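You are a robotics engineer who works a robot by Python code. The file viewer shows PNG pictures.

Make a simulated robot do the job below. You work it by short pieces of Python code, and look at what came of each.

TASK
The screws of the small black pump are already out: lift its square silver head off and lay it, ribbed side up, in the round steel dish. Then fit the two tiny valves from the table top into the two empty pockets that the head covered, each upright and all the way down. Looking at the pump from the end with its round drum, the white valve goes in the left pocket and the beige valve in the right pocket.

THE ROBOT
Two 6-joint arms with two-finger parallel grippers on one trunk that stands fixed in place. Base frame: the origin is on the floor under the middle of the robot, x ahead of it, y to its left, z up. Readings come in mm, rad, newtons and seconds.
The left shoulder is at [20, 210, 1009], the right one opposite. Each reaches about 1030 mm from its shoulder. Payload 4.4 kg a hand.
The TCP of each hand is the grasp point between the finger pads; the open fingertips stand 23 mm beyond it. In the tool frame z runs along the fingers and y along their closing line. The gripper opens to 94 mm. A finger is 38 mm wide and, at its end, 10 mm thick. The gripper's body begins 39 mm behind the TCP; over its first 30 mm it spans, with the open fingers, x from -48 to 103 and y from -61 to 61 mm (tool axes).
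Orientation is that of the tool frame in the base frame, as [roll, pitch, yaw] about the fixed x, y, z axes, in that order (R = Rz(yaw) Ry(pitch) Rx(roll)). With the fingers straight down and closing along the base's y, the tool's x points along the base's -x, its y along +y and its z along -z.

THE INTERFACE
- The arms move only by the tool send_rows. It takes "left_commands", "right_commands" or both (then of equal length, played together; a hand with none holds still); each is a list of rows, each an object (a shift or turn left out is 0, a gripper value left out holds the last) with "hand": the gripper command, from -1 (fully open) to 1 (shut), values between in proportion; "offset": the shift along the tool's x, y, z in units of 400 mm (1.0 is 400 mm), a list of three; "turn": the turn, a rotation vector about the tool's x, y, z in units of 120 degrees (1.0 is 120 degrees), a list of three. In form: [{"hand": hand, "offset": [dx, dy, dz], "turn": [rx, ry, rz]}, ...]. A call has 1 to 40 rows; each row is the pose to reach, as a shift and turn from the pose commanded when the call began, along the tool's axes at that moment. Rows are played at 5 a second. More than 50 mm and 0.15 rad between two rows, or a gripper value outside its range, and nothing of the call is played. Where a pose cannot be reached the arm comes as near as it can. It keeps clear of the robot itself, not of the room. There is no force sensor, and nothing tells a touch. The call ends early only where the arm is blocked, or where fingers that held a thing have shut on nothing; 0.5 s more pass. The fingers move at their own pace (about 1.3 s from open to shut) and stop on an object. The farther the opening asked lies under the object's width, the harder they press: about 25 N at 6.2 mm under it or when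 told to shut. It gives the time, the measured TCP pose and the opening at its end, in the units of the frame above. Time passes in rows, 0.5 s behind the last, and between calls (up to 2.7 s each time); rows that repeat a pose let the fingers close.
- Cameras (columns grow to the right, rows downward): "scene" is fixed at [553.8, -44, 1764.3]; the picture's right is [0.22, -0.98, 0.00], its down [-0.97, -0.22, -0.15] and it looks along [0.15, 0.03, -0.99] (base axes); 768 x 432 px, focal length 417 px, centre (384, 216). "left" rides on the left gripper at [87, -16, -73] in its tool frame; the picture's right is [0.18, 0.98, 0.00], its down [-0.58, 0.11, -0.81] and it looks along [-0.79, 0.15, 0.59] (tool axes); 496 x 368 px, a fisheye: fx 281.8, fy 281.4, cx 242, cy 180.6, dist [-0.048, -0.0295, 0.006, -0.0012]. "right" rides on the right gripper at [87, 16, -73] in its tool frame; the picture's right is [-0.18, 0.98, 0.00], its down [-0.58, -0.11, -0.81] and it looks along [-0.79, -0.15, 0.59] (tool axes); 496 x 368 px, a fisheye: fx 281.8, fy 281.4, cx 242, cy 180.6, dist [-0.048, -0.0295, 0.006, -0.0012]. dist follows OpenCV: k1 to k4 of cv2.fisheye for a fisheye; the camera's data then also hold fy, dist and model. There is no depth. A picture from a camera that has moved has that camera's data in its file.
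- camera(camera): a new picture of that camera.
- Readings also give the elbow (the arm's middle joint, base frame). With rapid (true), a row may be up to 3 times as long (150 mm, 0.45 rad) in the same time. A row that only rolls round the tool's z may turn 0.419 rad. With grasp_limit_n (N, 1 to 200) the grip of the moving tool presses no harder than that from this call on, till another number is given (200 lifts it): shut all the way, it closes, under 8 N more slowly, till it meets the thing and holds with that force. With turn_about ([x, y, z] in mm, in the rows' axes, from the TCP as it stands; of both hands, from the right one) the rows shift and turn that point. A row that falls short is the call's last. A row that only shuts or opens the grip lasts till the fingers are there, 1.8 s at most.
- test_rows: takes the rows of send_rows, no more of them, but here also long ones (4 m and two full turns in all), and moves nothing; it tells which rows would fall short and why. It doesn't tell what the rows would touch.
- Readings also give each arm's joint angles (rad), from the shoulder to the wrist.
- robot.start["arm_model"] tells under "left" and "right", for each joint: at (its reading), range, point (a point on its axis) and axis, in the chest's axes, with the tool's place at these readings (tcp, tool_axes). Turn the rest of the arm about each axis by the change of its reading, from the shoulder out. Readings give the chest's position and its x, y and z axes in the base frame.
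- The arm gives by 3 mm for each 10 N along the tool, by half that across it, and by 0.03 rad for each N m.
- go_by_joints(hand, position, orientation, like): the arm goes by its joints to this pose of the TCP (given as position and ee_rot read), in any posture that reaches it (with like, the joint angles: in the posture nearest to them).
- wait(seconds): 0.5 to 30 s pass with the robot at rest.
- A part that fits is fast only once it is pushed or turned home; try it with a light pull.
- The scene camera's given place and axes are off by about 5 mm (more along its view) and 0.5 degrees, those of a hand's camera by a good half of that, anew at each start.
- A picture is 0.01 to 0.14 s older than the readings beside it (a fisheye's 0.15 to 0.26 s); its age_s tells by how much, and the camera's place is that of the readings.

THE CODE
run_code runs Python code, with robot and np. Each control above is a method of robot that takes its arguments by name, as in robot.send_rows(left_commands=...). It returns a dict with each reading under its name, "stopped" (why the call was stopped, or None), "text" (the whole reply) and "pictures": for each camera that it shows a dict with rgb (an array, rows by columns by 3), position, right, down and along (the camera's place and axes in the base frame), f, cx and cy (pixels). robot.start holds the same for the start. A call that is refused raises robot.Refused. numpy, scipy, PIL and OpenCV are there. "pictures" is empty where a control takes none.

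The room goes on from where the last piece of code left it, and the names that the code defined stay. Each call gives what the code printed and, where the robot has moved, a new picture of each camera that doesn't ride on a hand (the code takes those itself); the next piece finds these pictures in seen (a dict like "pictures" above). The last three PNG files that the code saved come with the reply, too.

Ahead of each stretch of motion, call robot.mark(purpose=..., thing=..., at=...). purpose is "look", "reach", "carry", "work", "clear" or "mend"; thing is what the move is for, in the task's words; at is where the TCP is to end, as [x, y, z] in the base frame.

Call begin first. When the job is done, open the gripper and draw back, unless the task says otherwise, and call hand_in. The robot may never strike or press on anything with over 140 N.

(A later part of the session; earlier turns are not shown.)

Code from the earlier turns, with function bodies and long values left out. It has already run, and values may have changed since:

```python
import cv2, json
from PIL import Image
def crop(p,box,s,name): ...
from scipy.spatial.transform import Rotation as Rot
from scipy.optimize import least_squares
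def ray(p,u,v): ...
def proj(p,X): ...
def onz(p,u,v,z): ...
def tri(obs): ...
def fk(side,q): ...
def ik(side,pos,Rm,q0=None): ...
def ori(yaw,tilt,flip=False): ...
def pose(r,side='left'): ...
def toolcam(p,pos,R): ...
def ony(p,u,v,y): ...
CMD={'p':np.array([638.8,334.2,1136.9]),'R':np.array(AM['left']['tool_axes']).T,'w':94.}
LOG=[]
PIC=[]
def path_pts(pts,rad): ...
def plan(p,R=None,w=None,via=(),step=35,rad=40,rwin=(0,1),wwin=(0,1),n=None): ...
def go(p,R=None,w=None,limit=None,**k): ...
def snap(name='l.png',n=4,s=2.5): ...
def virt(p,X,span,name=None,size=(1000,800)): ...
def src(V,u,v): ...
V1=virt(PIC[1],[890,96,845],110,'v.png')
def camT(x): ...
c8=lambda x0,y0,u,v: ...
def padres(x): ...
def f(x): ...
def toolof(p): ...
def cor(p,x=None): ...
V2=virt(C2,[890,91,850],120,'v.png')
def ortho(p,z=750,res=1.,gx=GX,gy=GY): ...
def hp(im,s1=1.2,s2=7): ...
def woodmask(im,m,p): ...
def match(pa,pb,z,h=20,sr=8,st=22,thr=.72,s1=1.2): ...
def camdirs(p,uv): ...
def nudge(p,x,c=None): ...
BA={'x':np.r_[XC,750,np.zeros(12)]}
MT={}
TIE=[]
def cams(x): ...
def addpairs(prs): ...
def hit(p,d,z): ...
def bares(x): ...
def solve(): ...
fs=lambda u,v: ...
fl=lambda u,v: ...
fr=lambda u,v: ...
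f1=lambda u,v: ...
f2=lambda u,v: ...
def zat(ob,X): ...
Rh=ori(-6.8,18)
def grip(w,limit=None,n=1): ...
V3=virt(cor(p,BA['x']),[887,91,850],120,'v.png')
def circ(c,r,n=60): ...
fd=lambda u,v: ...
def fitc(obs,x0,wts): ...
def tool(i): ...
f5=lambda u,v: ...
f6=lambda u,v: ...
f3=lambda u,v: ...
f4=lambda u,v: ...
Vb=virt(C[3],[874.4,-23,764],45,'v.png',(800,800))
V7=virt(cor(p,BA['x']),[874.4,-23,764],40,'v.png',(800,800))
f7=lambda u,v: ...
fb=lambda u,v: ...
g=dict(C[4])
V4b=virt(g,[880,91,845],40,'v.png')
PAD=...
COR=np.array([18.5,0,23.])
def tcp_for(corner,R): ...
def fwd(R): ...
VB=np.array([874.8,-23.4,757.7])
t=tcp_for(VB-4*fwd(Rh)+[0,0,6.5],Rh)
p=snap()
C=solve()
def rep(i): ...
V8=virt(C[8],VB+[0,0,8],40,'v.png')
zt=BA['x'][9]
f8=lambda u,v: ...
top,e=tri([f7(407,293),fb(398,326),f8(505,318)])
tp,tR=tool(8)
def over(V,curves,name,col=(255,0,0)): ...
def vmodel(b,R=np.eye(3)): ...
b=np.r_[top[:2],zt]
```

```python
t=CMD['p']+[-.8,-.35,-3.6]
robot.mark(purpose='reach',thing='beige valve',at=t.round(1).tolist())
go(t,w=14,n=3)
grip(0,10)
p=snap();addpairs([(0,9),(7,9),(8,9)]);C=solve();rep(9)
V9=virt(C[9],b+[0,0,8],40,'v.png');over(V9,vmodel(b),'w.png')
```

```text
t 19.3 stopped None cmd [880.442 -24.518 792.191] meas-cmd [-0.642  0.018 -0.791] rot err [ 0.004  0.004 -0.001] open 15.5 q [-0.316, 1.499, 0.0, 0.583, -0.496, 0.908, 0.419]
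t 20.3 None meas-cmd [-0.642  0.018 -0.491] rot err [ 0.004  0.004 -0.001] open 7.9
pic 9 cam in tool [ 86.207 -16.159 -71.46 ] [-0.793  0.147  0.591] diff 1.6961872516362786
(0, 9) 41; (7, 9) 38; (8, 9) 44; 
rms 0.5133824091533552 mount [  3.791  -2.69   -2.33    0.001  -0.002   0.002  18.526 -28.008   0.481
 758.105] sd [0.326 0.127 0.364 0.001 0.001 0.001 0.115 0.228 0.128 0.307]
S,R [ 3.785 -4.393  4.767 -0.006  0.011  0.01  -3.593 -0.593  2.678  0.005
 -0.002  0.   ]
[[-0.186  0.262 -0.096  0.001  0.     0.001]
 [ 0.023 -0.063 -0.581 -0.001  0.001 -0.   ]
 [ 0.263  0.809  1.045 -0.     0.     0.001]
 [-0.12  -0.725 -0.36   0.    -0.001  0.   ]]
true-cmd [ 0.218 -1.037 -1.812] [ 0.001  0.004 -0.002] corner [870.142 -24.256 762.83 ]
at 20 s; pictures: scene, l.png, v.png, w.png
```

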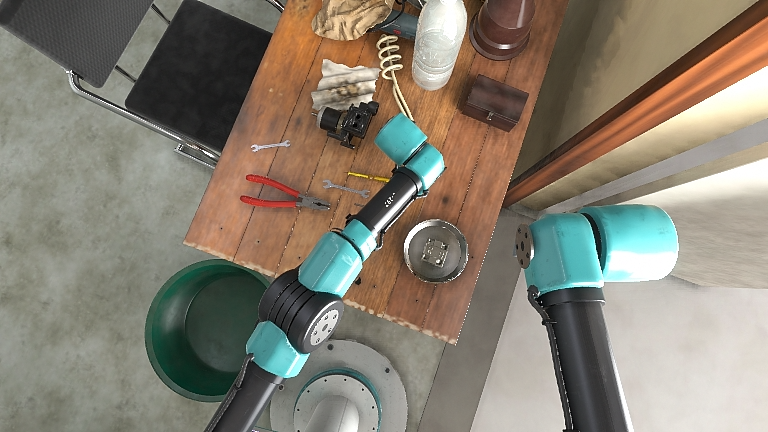

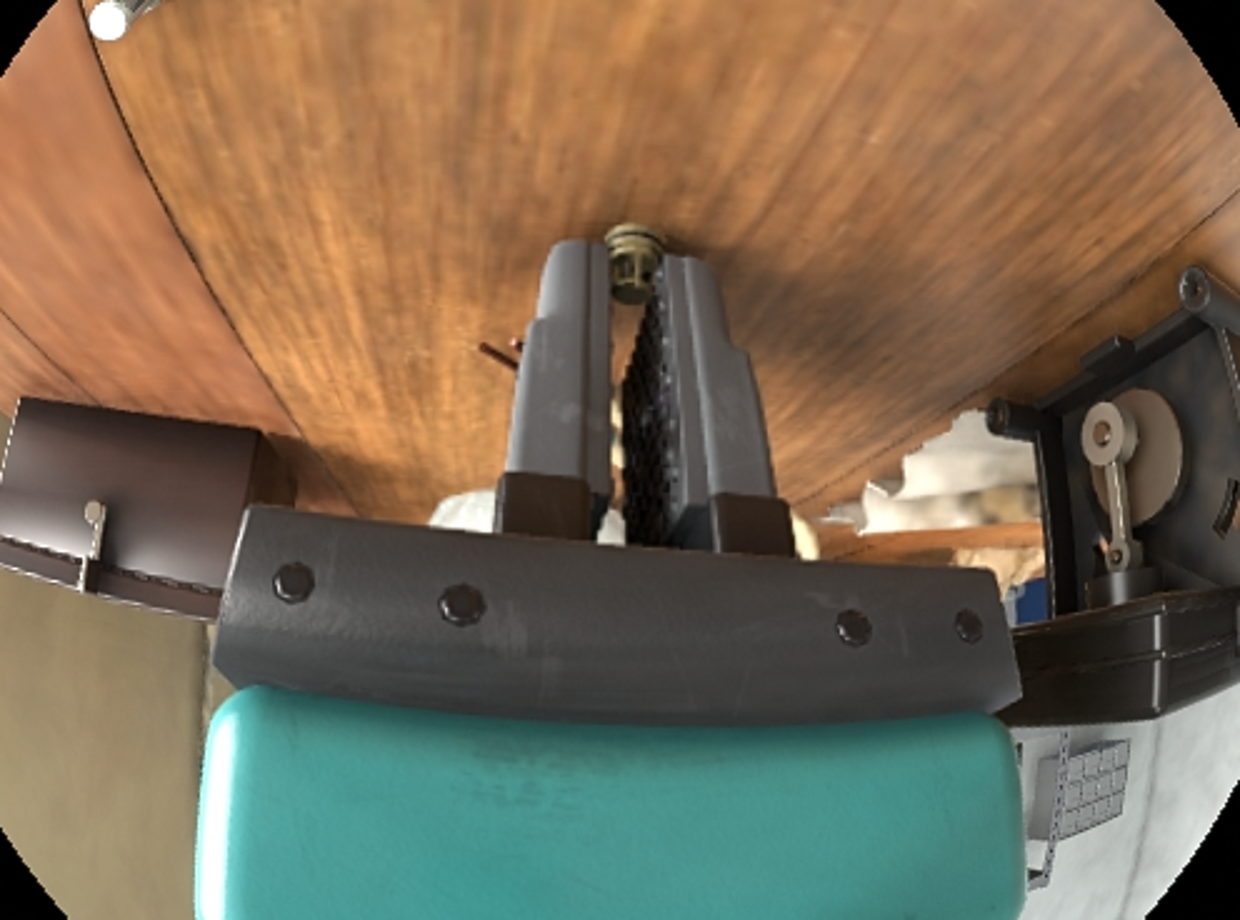

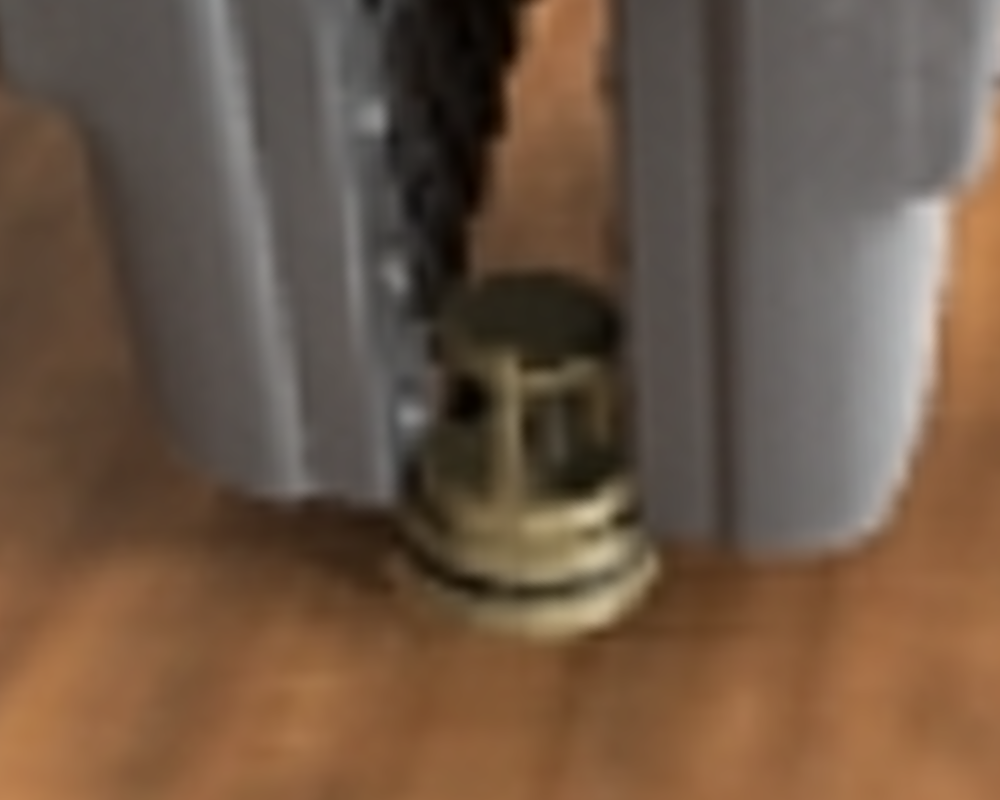

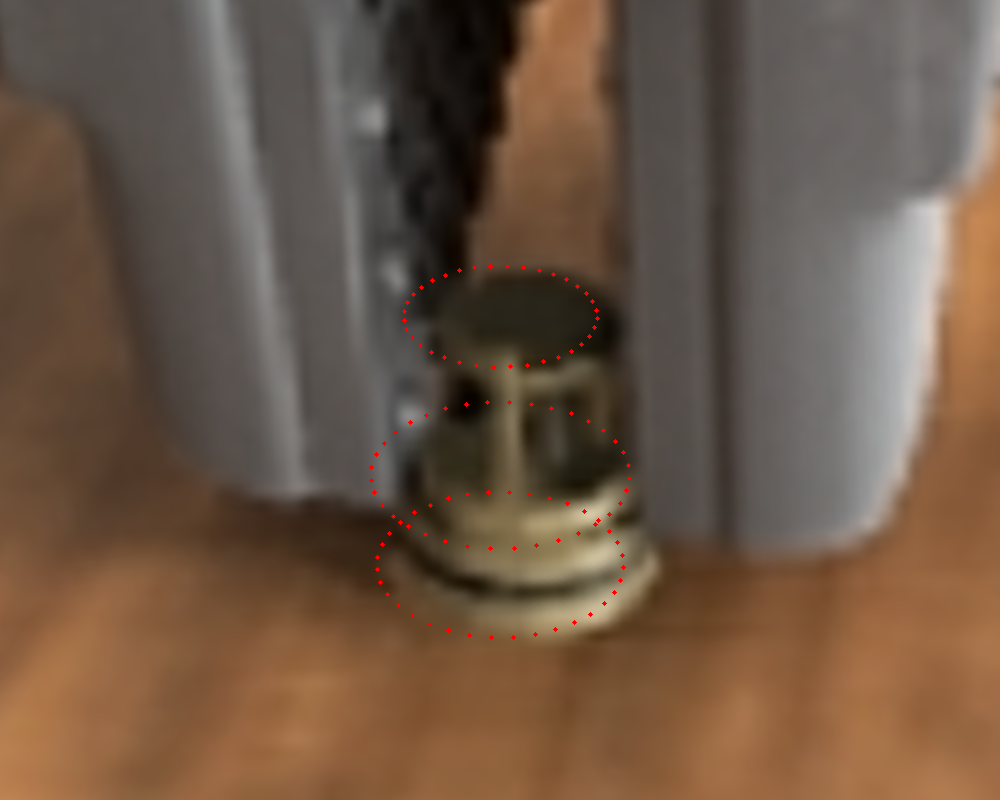

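```python
for i,p in enumerate(PIC):
    l=p['log'];qi=ik('left',l['cp'],l['cR'],l['q'])[0]
    print(i,'fk-cmd',fk('left',l['q'])[0]-l['cp'],'ba-cmd',tool(i)[0]-l['cp'],'dq',(np.array(l['q'])-qi)*1000)
tp,tR=tool(9);bb=b+[-.15,-1.05,0];bb[2]=BA['x'][9]
VT=tR.T@(bb-tp);VR=tR.T.copy();print('valve in tool',VT)
PN=np.array([876.0,92.0,846.]);PF=np.array([897.8,89.4,846.])
t=PN+[0,0,17]-Rh@VT;print(t)
robot.mark(purpose='carry',thing='beige valve',at=(t-[0,0,21]).round(1).tolist())
c0=CMD['p'].copy()
go(t,via=[[c0[0],c0[1],915],[t[0],t[1],915]],rad=[60,18],step=32)
p=snap();addpairs([(0,10),(3,10),(2,10),(4,10),(1,10)]);C=solve();rep(10)
def gam(c,g=.6):
    q=dict(c);q['rgb']=(255*(c['rgb']/255.)**g).astype(np.uint8);return q
V10=virt(gam(C[10]),[885,91,850],70,'v.png',(1200,900))
```

```text
0 fk-cmd [-0.012 -0.049 -0.629] ba-cmd [ 0.532  0.576 -0.79 ] dq [ 0.13   0.45   0.     1.142 -0.8   -0.859  0.635]
1 fk-cmd [-2.302 -0.412  0.692] ba-cmd [-3.223 -0.809  0.359] dq [-1.401 -6.306  0.    12.747 -2.599 -4.111  6.417]
2 fk-cmd [-0.466 -0.18  -1.366] ba-cmd [-0.897  0.16  -2.032] dq [ 0.14  -1.455  0.     7.854 -3.79  -6.382  4.659]
3 fk-cmd [ 0.131 -0.393  0.287] ba-cmd [-0.545  0.011 -1.117] dq [-0.813  0.003  0.     0.619 -3.404 -0.561  4.67 ]
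4 fk-cmd [ 0.114 -0.531  0.638] ba-cmd [-0.6   -0.506 -1.806] dq [-1.124 -0.221  0.     0.33  -3.157 -0.103  5.92 ]
5 fk-cmd [-1.3   -0.566 -0.097] ba-cmd [-0.925  1.082 -0.44 ] dq [-2.093 -0.037  0.     2.387 -3.366  2.55   6.927]
6 fk-cmd [ 0.198 -1.272  0.694] ba-cmd [-0.046 -0.286 -0.311] dq [-2.802  1.025  0.    -3.793  6.079  3.607 -2.   ]
7 fk-cmd [ 0.22  -1.054 -0.411] ba-cmd [-0.1   -0.725 -3.135] dq [-1.256  4.127  0.    -7.595  0.895  6.035 -4.179]
8 fk-cmd [ 0.465 -0.544 -0.795] ba-cmd [0.121 0.615 0.033] dq [ -0.374   8.742   0.    -18.319   3.865  11.295  -8.578]
9 fk-cmd [ 0.479 -1.104 -0.743] ba-cmd [ 0.218 -1.037 -1.812] dq [ -1.252  10.866   0.    -22.574   3.256  14.682  -7.303]
valve in tool [16.38   0.093 28.642]
[882.669  91.111 895.302]
t 22.8 stopped None cmd [882.669  91.111 895.302] meas-cmd [ 1.231 -0.411 -1.202] rot err [ 0.004  0.004 -0.001] open 7.9 q [-0.229, 1.23, 0.0, 0.815, -0.469, 0.904, 0.311]
pic 10 cam in tool [ 86.561 -16.371 -73.57 ] [-0.793  0.148  0.591] diff 1.8247994828190743
(0, 10) 62; (3, 10) 56; (2, 10) 58; (4, 10) 61; (1, 10) 62; 
rms 0.5180792705628668 mount [  3.753  -2.717  -2.3     0.001  -0.002   0.002  18.517 -27.993   0.473
 757.763] sd [0.325 0.126 0.363 0.    0.001 0.001 0.115 0.227 0.127 0.303]
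S,R [ 3.978 -4.426  4.381 -0.006  0.011  0.01  -3.447 -0.567  2.283  0.005
 -0.002  0.   ]
[[ 0.012  0.023 -0.89  -0.001  0.001  0.   ]
 [ 0.246  0.905  0.737  0.     0.     0.001]
 [-0.136 -0.629 -0.67   0.    -0.001  0.   ]
 [-0.085 -0.434  3.03  -0.001 -0.001 -0.   ]]
true-cmd [ 1.157 -1.202  2.855] [ 0.002  0.003 -0.002] corner [873.34   91.225 870.597]
at 23 s; pictures: scene, l.png, v.png
```

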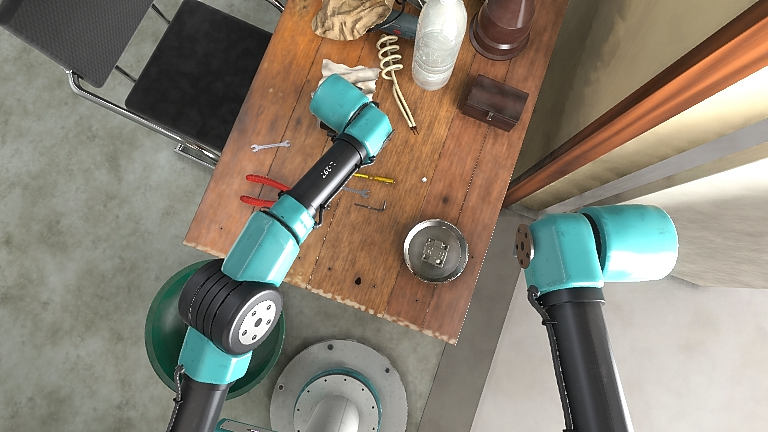

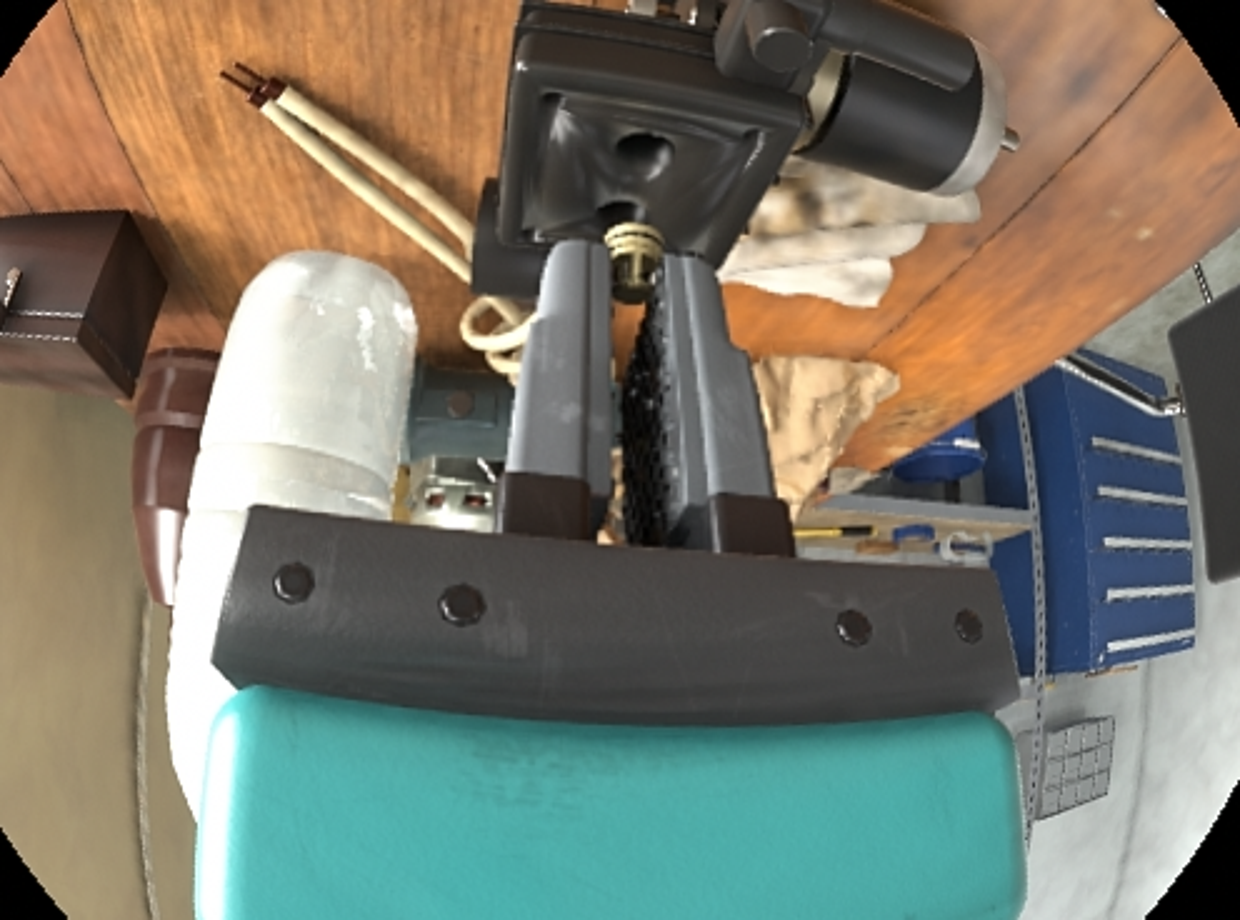

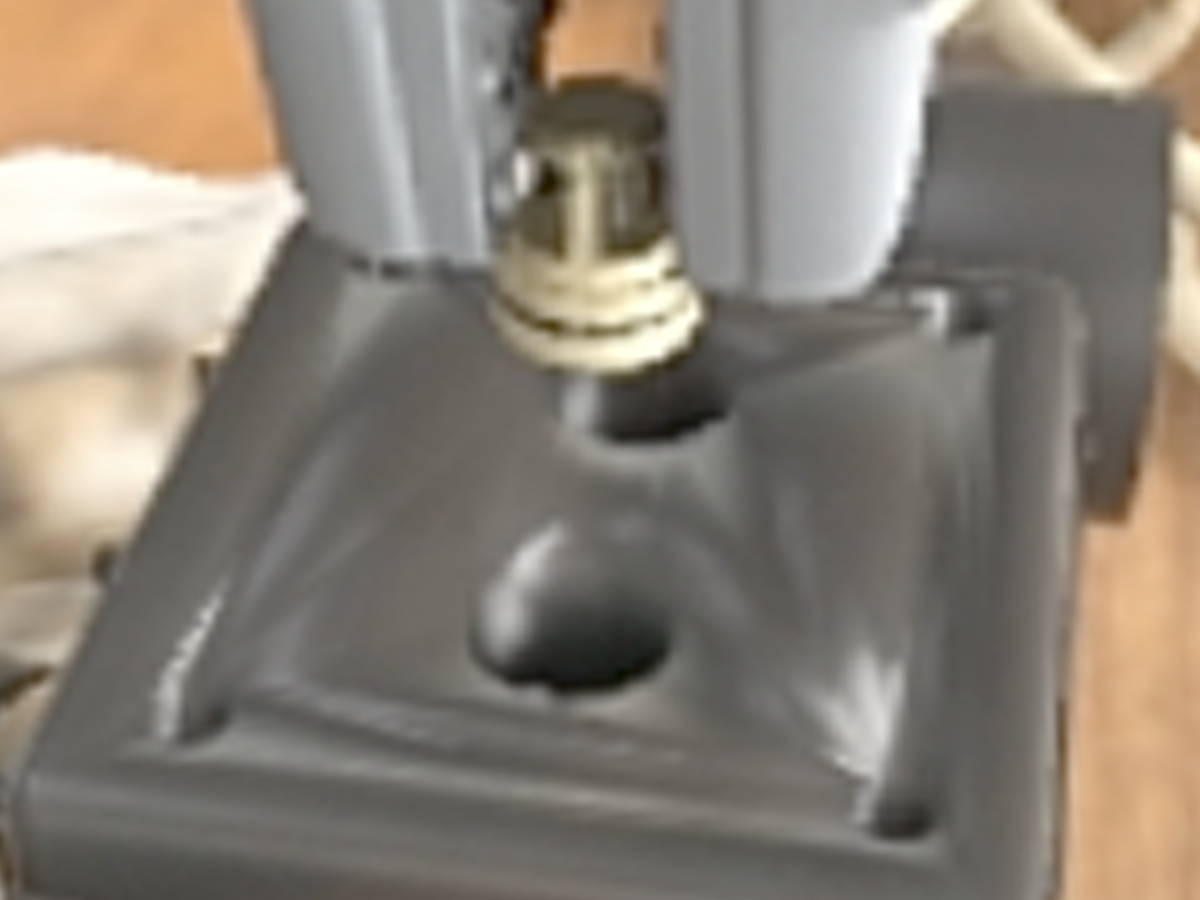

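```python
ps=[robot.camera(camera='left')['pictures']['left'] for _ in range(6)]
print([(q['rgb'].mean().round(1),q['position'].tolist(),q['age_s']) for q in ps],PIC[10]['position'])
def shift(a,b,box):
    x0,y0,x1,y1=box;A=a[y0:y1,x0:x1].mean(2).astype(np.float32);B=b[y0:y1,x0:x1].mean(2).astype(np.float32)
    return cv2.findTransformECC(A,B,np.eye(2,3,dtype=np.float32),cv2.MOTION_TRANSLATION,(3,100,1e-6),None,3)[1][:,2]
print([shift(PIC[10]['rgb'],q['rgb'],(200,5,400,80)) for q in ps])
print('valve shift',shift(PIC[9]['rgb'],ps[-1]['rgb'],(245,92,262,120)))
```

```text
[(np.float64(120.9), [777.8, 86.8, 937.7], 0.225), (np.float64(117.6), [777.8, 86.8, 937.7], 0.225), (np.float64(123.3), [777.8, 86.8, 937.7], 0.225), (np.float64(110.9), [777.8, 86.8, 937.7], 0.225), (np.float64(116.5), [777.8, 86.8, 937.7], 0.225), (np.float64(124.1), [777.8, 86.8, 937.7], 0.225)] [777.8  86.8 937.7]
[array([ 0.   , -0.001], dtype=float32), array([-0.   ,  0.003], dtype=float32), array([-0.003, -0.002], dtype=float32), array([-0.   ,  0.004], dtype=float32), array([-0.001,  0.003], dtype=float32), array([0.002, 0.   ], dtype=float32)]
valve shift [-0.263 -0.055]
at 23 s; pictures: none, as the robot has not moved
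```

```python
def bares(x):
    c=cams(x);o=[padres(x)/.6,x[:3]/3,x[3:6]/.005,[(x[6]-19)/.3,x[8]/.4],x[10:13]/6,x[13:16]/.009,x[16:19]/3,x[19:22]/.005]
    d=x[22:].reshape(-1,6);o+=[(d[:,:3]/[.5,.8,1.3]).ravel(),d[:,3:].ravel()/.0015]
    for (a,b),(da,db,W) in MT.items():
        e=np.einsum('nij,nj->ni',W,hit(c[a],da,x[9])-hit(c[b],db,x[9])).ravel()/(1.5 if a in('S','R') else 1.0 if a==0 else .6)
        o.append(np.sign(e)*np.sqrt(2*np.log1p(e*e/2)))
    for t in TIE:
        ob=[(c[k],u,v) for k,u,v in t];X=tri(ob)[0]
        o.append(np.concatenate([proj(p,X)[0]-[u,v] for p,u,v in ob])/.5)
    return np.concatenate(o)
addpairs([(7,10),(1,7),(4,7),(9,10),(3,9),(0,10),(3,10),(2,10),(4,10),(1,10)])
C=solve();rep(9);rep(10)
W7=virt(gam(C[7]),[880,85,842],80,'a.png',(1400,700));W8=virt(gam(C[8]),[880,85,842],80,'b.png',(1400,700))
W4=virt(gam(C[4]),[870,91,842],70,'c.png',(1200,900))
```

```text
(7, 10) 19; (1, 7) 29; (4, 7) 18; (9, 10) 22; (3, 9) 18; (0, 10) 64; (3, 10) 58; (2, 10) 61; (4, 10) 69; (1, 10) 64; 
rms 0.6683481272046419 mount [  3.913  -2.689  -2.469   0.001  -0.002   0.003  18.551 -28.084   0.523
 758.06 ] sd [0.336 0.139 0.37  0.001 0.001 0.001 0.117 0.231 0.13  0.517]
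S,R [ 4.269 -4.506  3.452 -0.006  0.012  0.009 -3.659  0.047  1.991  0.005
 -0.002 -0.   ]
[[-0.001  0.113 -0.885 -0.001  0.001 -0.   ]
 [ 0.111  0.936  0.841  0.     0.001  0.002]
 [-0.301 -0.599 -0.58   0.    -0.001  0.   ]
 [-0.127 -0.529  3.041 -0.001 -0.001 -0.   ]]
true-cmd [ 0.037 -0.911 -2.031] [ 0.001  0.004 -0.002] corner [869.964 -24.131 762.61 ]
true-cmd [ 1.115 -1.296  2.866] [ 0.002  0.003 -0.003] corner [873.292  91.133 870.61 ]
at 23 s; pictures: a.png, b.png, c.png
```

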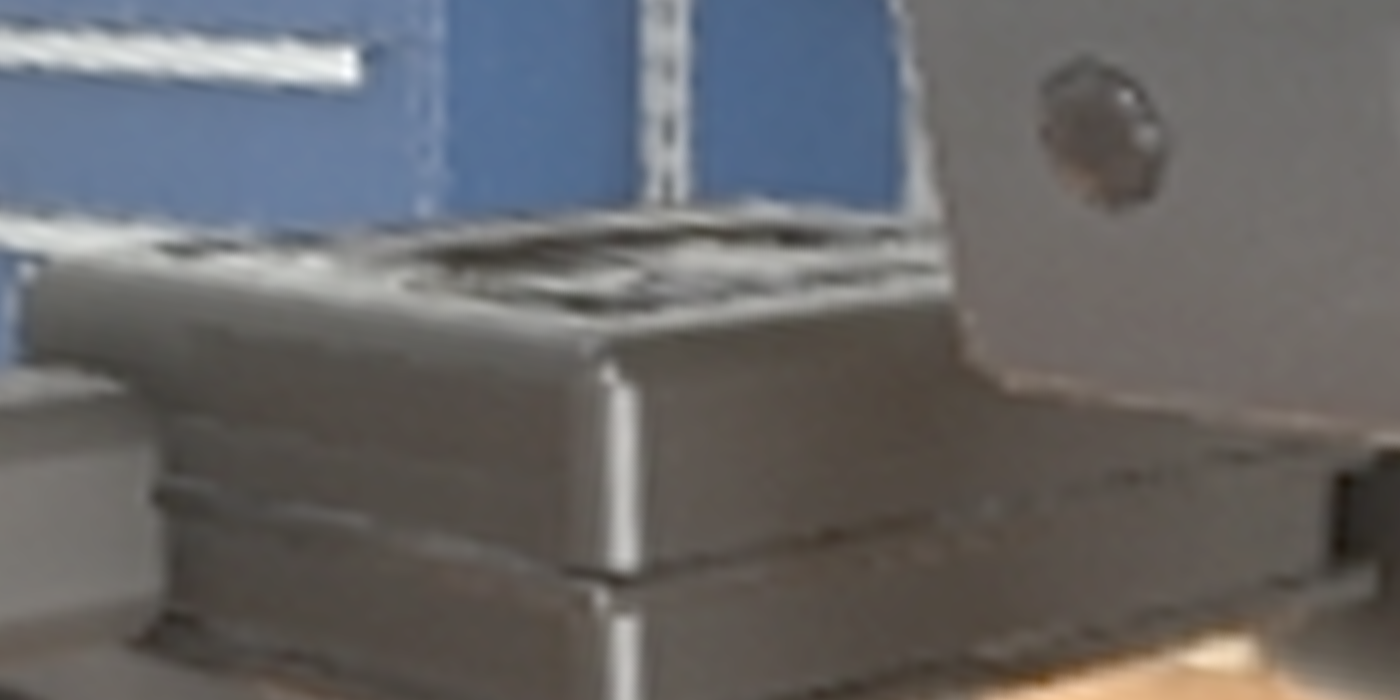

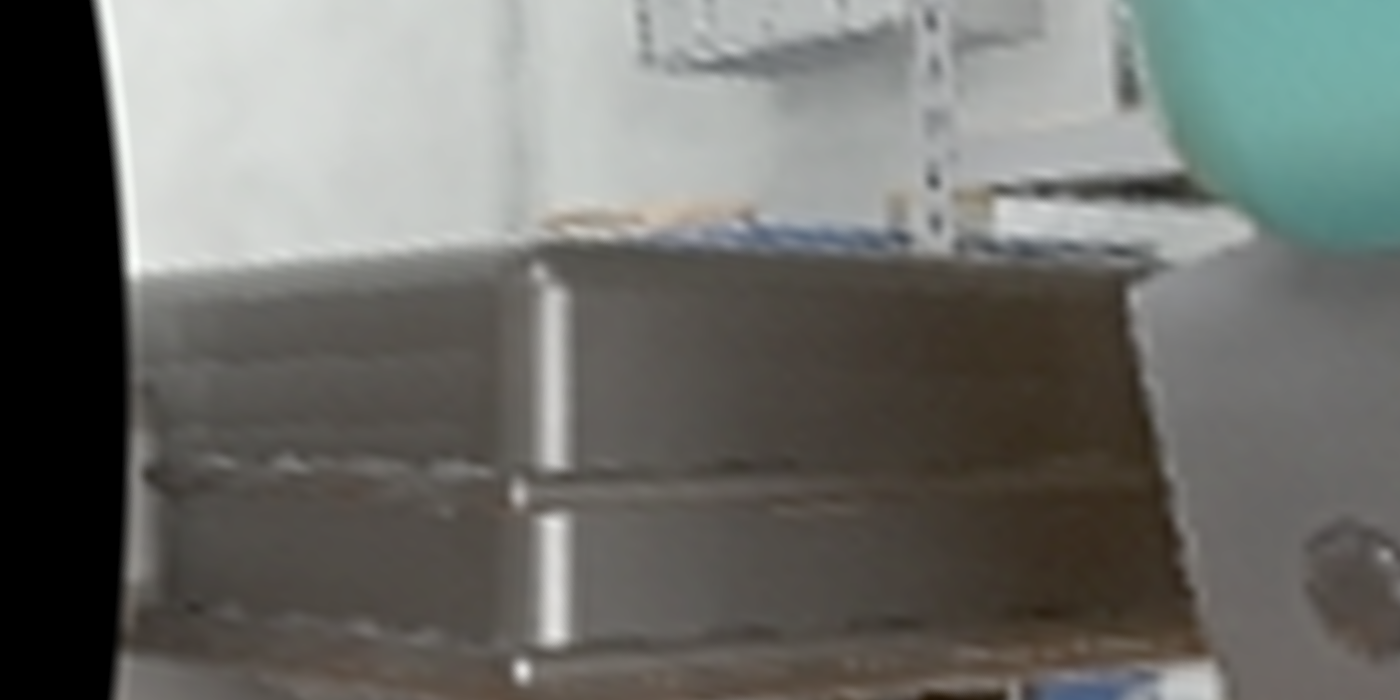

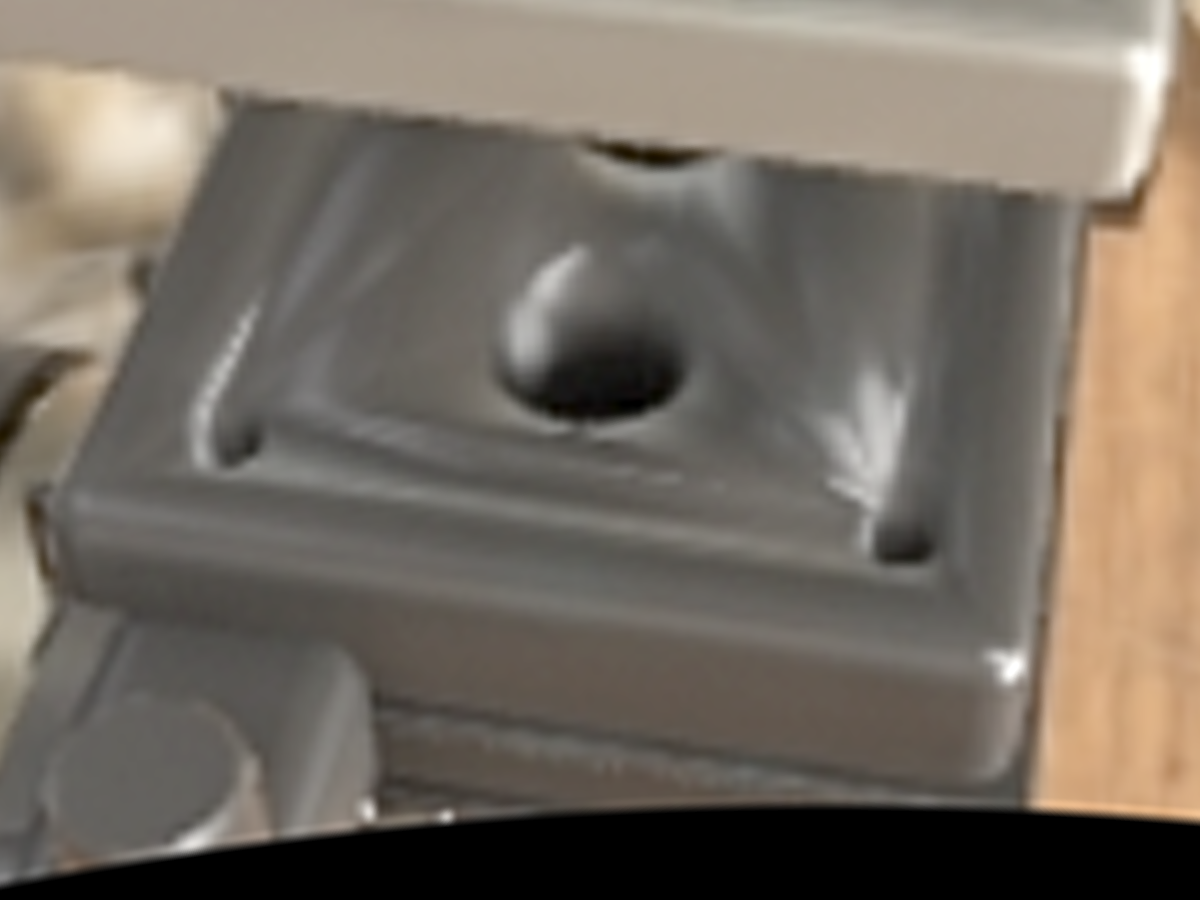

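```python
ex=np.array([np.cos(np.radians(6.8)),-np.sin(np.radians(6.8)),0]);ey=np.array([-ex[1],ex[0],0])
def onpl(ob,P0,n):
    o,d=ray(*ob);return o+d*((P0-o)@n)/(d@n)
ob=lambda i,V,u,v:(C[i],*src(V,u,v))
print('gasket corner',tri([ob(8,W8,516,480),ob(7,W7,598,590),ob(3,V3,735,722),ob(2,V2,729,757)]))
print('lower corner',tri([ob(8,W8,520,688),ob(3,V3,724,783),ob(1,V1,762,763)]))
print('top corner hl',tri([ob(8,W8,540,268),ob(7,W7,608,372),ob(4,W4,1012,662)]))
K=np.array([855.5,67.5,846])
print([onpl(ob(8,W8,*q),K+1.5*ey,ey) for q in [(600,240),(920,255),(1100,264)]],[onpl(ob(8,W8,*q),K+1.5*ex,ex) for q in [(200,272),(400,252)]])
print([onpl(ob(7,W7,*q),K+52.5*ey,ey) for q in [(400,229),(550,214)]])
def fitz(obs,z,x0):
    X=np.array([onz(*o,z)[:2] for o in obs]);s=least_squares(lambda x:np.linalg.norm(X-x[:2],axis=1)-x[2],x0);return s.x,np.abs(s.fun).max().round(2)
n4=[ob(4,V4b,*q) for q in [(321,455),(333,510),(375,552),(430,572),(490,575),(550,558),(595,520),(612,475)]]
n10=[ob(10,V10,*q) for q in [(470,620),(478,655),(505,680),(575,695),(620,687),(655,665),(673,630)]]
for z in (845,846,847,848): print(z,fitz(n4,z,[876,92,5.7]),fitz(n10,z,[876,92,5.7]))
print('screw holes',tri([ob(4,W4,902,565),ob(10,V10,900,840)]),tri([ob(4,W4,230,467),ob(10,V10,190,743)]))
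tp,tR=tool(10);print('valve bottom',tp+tR@VT)
Z10=virt(gam(C[10]),[876,92,846],30,'v.png')
```

```text
gasket corner (array([850.598,  66.223, 835.684]), [[-0.1, 0.2], [-0.2, 0.1], [0.5, 0.1], [-0.2, -0.4]])
lower corner (array([850.775,  66.031, 826.409]), [[-0.2, 0.3], [-0.2, -0.2], [0.2, -0.1]])
top corner hl (array([853.567,  68.194, 845.333]), [[0.0, 0.1], [-0.2, 0.1], [0.2, -0.1]])
[array([857.8  ,  68.736, 846.776]), array([877.87 ,  66.343, 846.679]), array([890.887,  64.791, 846.586])] [array([861.911, 108.599, 846.658]), array([859.215,  85.983, 846.899])]
[array([887.083, 116.606, 846.348]), array([899.805, 115.089, 846.494])]
845 (array([875.061,  91.87 ,   5.74 ]), np.float64(0.07)) (array([875.396,  91.987,   5.783]), np.float64(0.05))
846 (array([874.092,  91.795,   5.685]), np.float64(0.07)) (array([874.337,  91.907,   5.723]), np.float64(0.05))
847 (array([873.124,  91.72 ,   5.631]), np.float64(0.07)) (array([873.278,  91.827,   5.664]), np.float64(0.05))
848 (array([872.155,  91.645,   5.576]), np.float64(0.07)) (array([872.219,  91.747,   5.604]), np.float64(0.05))
screw holes (array([859.853,  73.888, 845.322]), [[0.1, 0.0], [-0.1, -0.0]]) (array([860.628, 110.454, 849.458]), [[0.2, -0.0], [-0.2, 0.0]])
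valve bottom [877.021  90.779 865.887]
at 23 s; pictures: v.png
```

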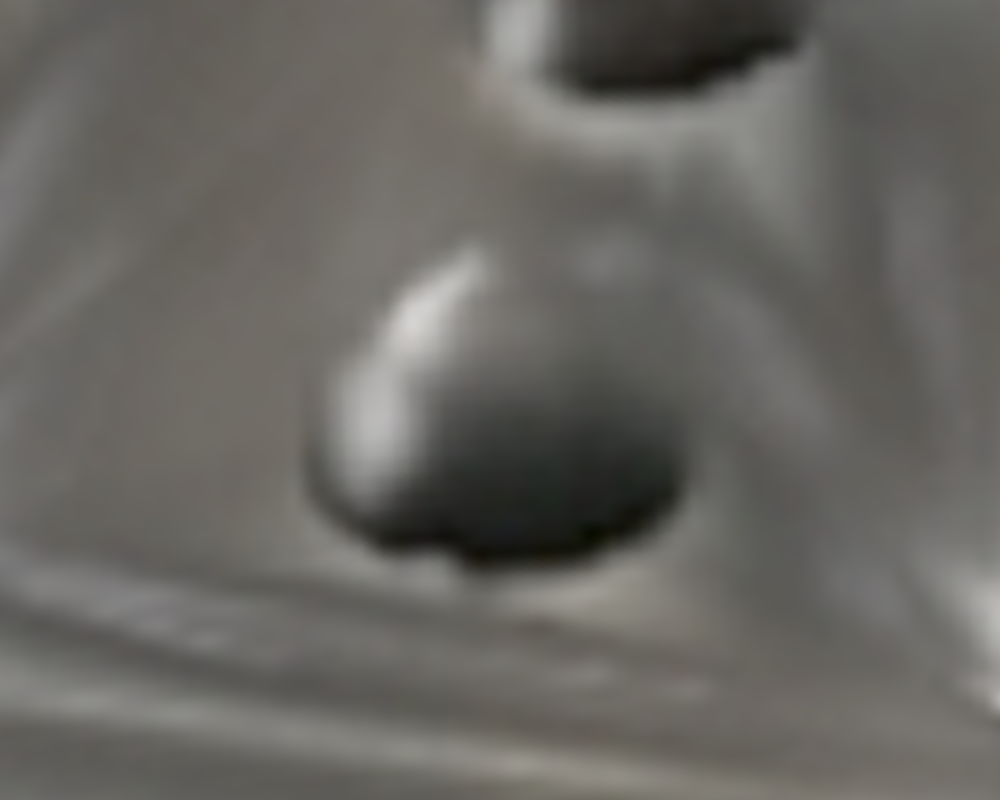

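```python
zp=846.6
nr,nl,fr_=[onz(*ob(10,V10,*q),zp) for q in [(900,840),(190,743),(965,336)]]
print(nr,nl,fr_,'hole dia',np.linalg.norm(onz(*ob(10,V10,860,815),zp)-onz(*ob(10,V10,938,820),zp)))
cen=(nl+fr_)/2+2.0*ex;print('centre',cen,np.degrees(np.arctan2(*(fr_-nr)[1::-1])))
f10=[ob(10,Z10,*q) for q in [(480,40),(540,86),(620,102),(700,95),(760,70),(810,35)]]
def fitr(obs,z,r,x0):
    X=np.array([onz(*o,z)[:2] for o in obs]);s=least_squares(lambda x:np.linalg.norm(X-x,axis=1)-r,x0);return s.x
for z in (845,846,846.6):
    a_,b_=fitr(n10,z,5.7,[876,92]),fitr(f10,z,5.7,[897,89]);print(z,a_,b_,(a_+b_)/2,np.linalg.norm(a_-b_))
print('far lower corner',tri([ob(7,W7,1345,590),(C['R'],405+290/10-.5,60+500/10-.5)]))
f8=lambda u,v:(C[8],*src(V8,u,v))
top,e=tri([f7(407,293),fb(398,326),f8(505,318)]);print('top',top,e,BA['x'][9])
e9=[ob(9,V9,*q) for q in [(392,575),(430,612),(480,633),(540,641),(590,632),(635,605),(659,568)]]
print('valve base in 9',fitz(e9,BA['x'][9]+.2,[874,-24,5]))
tp9,tR9=tool(9);print('old',tp9+tR9@VT)
Zv=virt(C[10],tp+tR@VT+[0,0,5],30);over(Zv,vmodel(tp+tR@VT,tR@VR),'w.png')
```

```text
[858.709  74.086 846.6  ] [863.314 111.375 846.6  ] [901.968  68.465 846.6  ] hole dia 3.983525287244893
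centre [884.627  89.683 846.6  ] -7.404590570678166
845 [875.29  91.99] [897.248  88.961] [886.269  90.475] 22.165992100237915
846 [874.307  91.908] [896.036  88.92 ] [885.172  90.414] 21.933691268149612
846.6 [873.718  91.859] [895.309  88.896] [884.513  90.377] 21.79390966975956
far lower corner (array([905.643,  58.187, 827.883]), [[1.1, 0.5], [-0.3, 0.0]])
top [873.584 -23.295 770.121] [[0.0, -0.1], [-0.2, 0.3], [0.2, -0.2]] 758.0601693000051
valve base in 9 (array([873.549, -24.526,   5.519]), np.float64(0.14))
old [873.69  -24.483 757.885]
at 23 s; pictures: w.png
```

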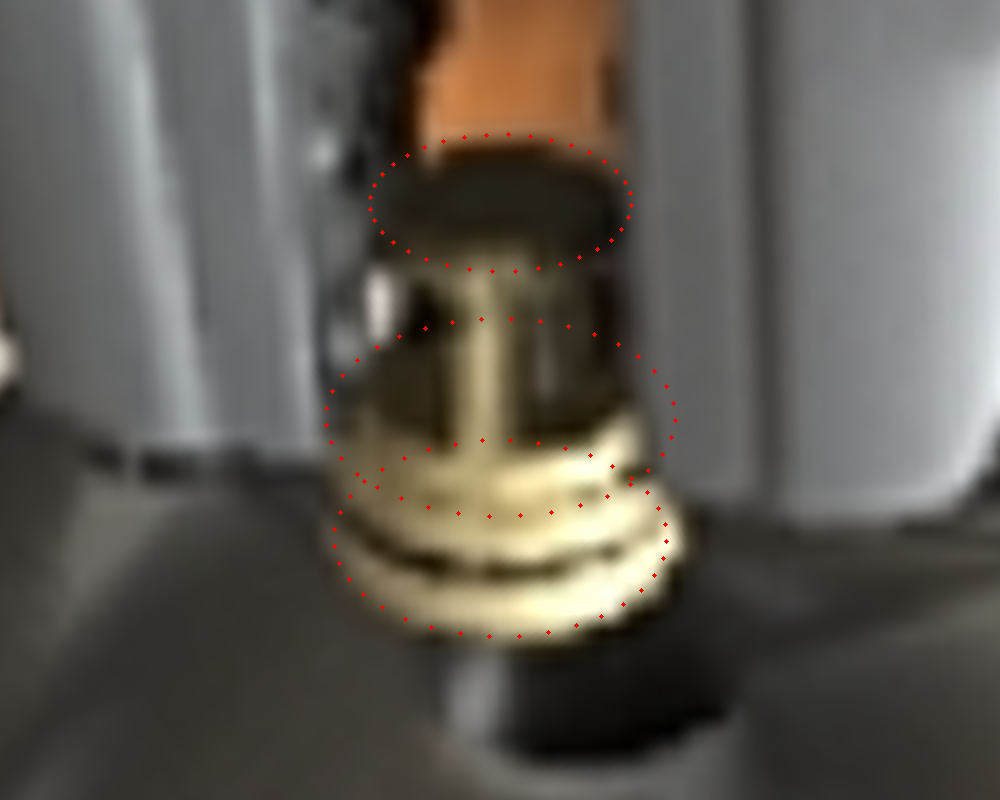

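```python
print([p['age_s'] for p in PIC])
def settle():
    r=robot.wait(seconds=.5);pm,Rm=pose(r)
    LOG.append(dict(cp=CMD['p'].copy(),cR=CMD['R'].copy(),p=pm,R=Rm,w=r['left_opening'],q=r['left_joint angles']))
    print('t',r['t'],'meas-cmd',pm-CMD['p'],r['left_joint angles'])
settle();p=snap();print(toolof(p)[0]-CMD['p'],shift(PIC[10]['rgb'],p['rgb'],(200,5,400,80)))
addpairs([(0,11),(3,11),(10,11)]);C=solve();rep(11);tp,tR=tool(11);print('valve bottom',tp+tR@VT)
```

```text
[0.22, 0.224, 0.219, 0.205, 0.207, 0.211, 0.23, 0.218, 0.22, 0.222, 0.225]
t 23.3 meas-cmd [ 1.231 -0.511 -0.902] [-0.229, 1.23, 0.0, 0.815, -0.469, 0.906, 0.312]
pic 11 cam in tool [ 86.561 -16.371 -73.57 ] [-0.793  0.148  0.591] diff 11.377038043478262
[ 1.245 -0.821  0.136] [-0.727  5.35 ]
(0, 11) 67; (3, 11) 56; (10, 11) 64; 
rms 0.6757018692207949 mount [  3.929  -2.683  -2.474   0.001  -0.002   0.003  18.554 -28.088   0.526
 758.185] sd [0.336 0.137 0.37  0.001 0.001 0.001 0.117 0.231 0.13  0.504]
S,R [ 4.208 -4.709  3.462 -0.005  0.011  0.009 -3.658  0.06   2.037  0.005
 -0.002 -0.   ]
[[ 0.148  0.923  0.954  0.     0.001  0.002]
 [-0.263 -0.612 -0.466  0.    -0.001  0.   ]
 [-0.076 -0.571  3.156 -0.001 -0.001 -0.   ]
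 [-0.457  0.198 -1.281 -0.001 -0.001  0.   ]]
true-cmd [ 0.789 -0.624 -1.145] [ 0.002  0.003 -0.002] corner [872.962  91.813 866.601]
valve bottom [876.691  91.465 861.878]
at 23 s; pictures: scene, l.png
```

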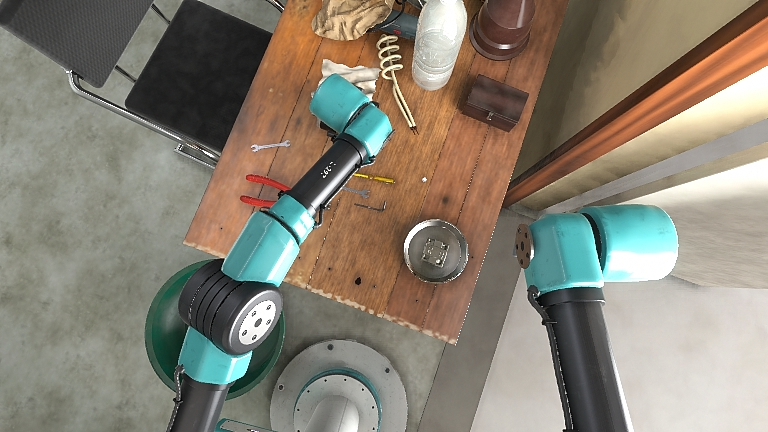

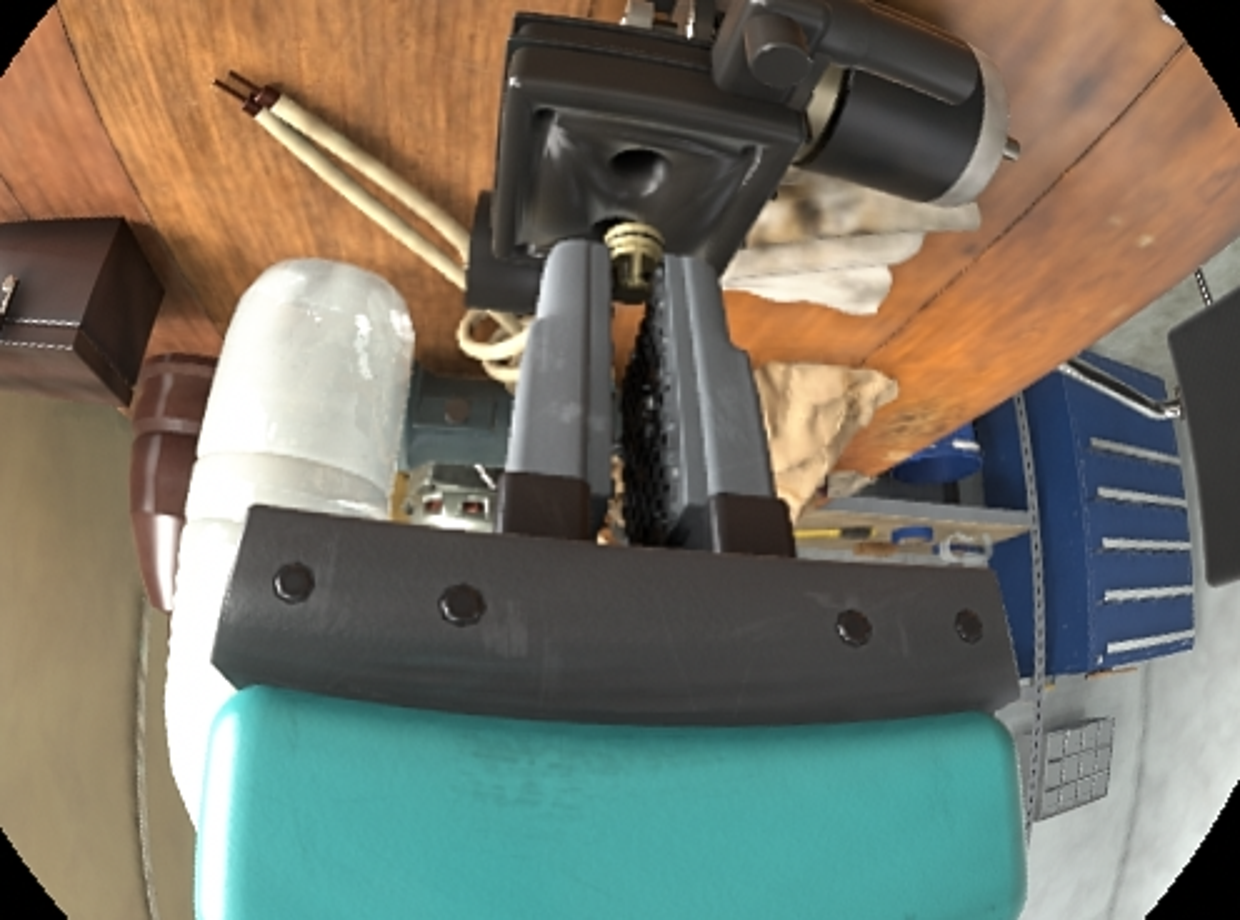

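```python
def pockets():
    zp=np.mean([onpl(ob(8,W8,*q),K+1.5*ey,ey)[2] for q in [(600,240),(920,255),(1100,264)]])-.1
    n10=[ob(10,V10,*q) for q in [(470,620),(478,655),(505,680),(575,695),(620,687),(655,665),(673,630)]]+[ob(4,V4b,*q) for q in [(321,455),(333,510),(375,552),(430,572),(490,575),(550,558),(595,520),(612,475)]]
    f10=[ob(10,Z10,*q) for q in [(480,40),(540,86),(620,102),(700,95),(760,70),(810,35)]]
    return np.r_[fitr(n10,zp,5.7,[876,92]),zp],np.r_[fitr(f10,zp,5.7,[897,89]),zp]
PN,PF=pockets();print(PN,PF)
e9=[ob(9,V9,*q) for q in [(392,575),(430,612),(480,633),(540,641),(590,632),(635,605),(659,568)]]
tp9,tR9=tool(9);vb=np.r_[fitr(e9,BA['x'][9]+.2,5.5,[874,-24]),BA['x'][9]];VT=tR9.T@(vb-tp9);VR=tR9.T.copy();print(VT)
d=PN+[0,0,2.5]-(tp+tR@VT);print(d)
robot.mark(purpose='carry',thing='beige valve',at=(CMD['p']+d-[0,0,6]).round(1).tolist())
go(CMD['p']+d,n=5);settle();p=snap()
addpairs([(0,12),(3,12),(11,12),(10,12)]);C=solve();rep(12);tp,tR=tool(12);PN,PF=pockets();print('valve bottom',tp+tR@VT,'pocket',PN)
Z=virt(gam(C[12]),PN+[0,0,4],30,'v.png');vb=tp+tR@VT;over(Z,[circ(PN,5.7),circ(vb+[0,0,.2],5.5)],'w.png')
```

```text
[873.687  91.77  846.705] [895.368  88.858 846.705]
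[16.49   0.025 28.41 ]
[ -2.821   0.352 -12.86 ]
t 24.7 stopped None cmd [879.848  91.462 882.442] meas-cmd [-0.348  0.238 -1.242] rot err [ 0.004  0.004 -0.001] open 7.9 q [-0.223, 1.227, 0.0, 0.857, -0.483, 0.867, 0.33]
t 25.2 meas-cmd [-0.348  0.138 -1.142] [-0.223, 1.227, 0.0, 0.857, -0.483, 0.867, 0.33]
pic 12 cam in tool [ 85.766 -17.181 -73.423] [-0.793  0.149  0.59 ] diff 1.241942788686302
(0, 12) 62; (3, 12) 61; (11, 12) 59; (10, 12) 60; 
rms 0.6660396194369136 mount [  3.943  -2.677  -2.479   0.001  -0.002   0.003  18.557 -28.091   0.529
 758.329] sd [0.335 0.137 0.369 0.001 0.001 0.001 0.116 0.231 0.13  0.491]
S,R [ 4.137 -4.802  3.412 -0.005  0.011  0.009 -3.649  0.085  2.096  0.005
 -0.002 -0.001]
[[-0.238 -0.641 -0.339  0.    -0.001  0.001]
 [-0.047 -0.632  3.267 -0.001 -0.001 -0.   ]
 [-0.429  0.129 -1.171 -0.001 -0.     0.   ]
 [-0.342  0.476 -1.371  0.001 -0.    -0.001]]
true-cmd [ 0.037 -0.551 -1.342] [ 0.002  0.003 -0.002] corner [869.394  92.226 853.542]
valve bottom [872.941  91.83  849.007] pocket [873.684  91.71  846.844]
at 25 s; pictures: scene, l.png, v.png, w.png
```

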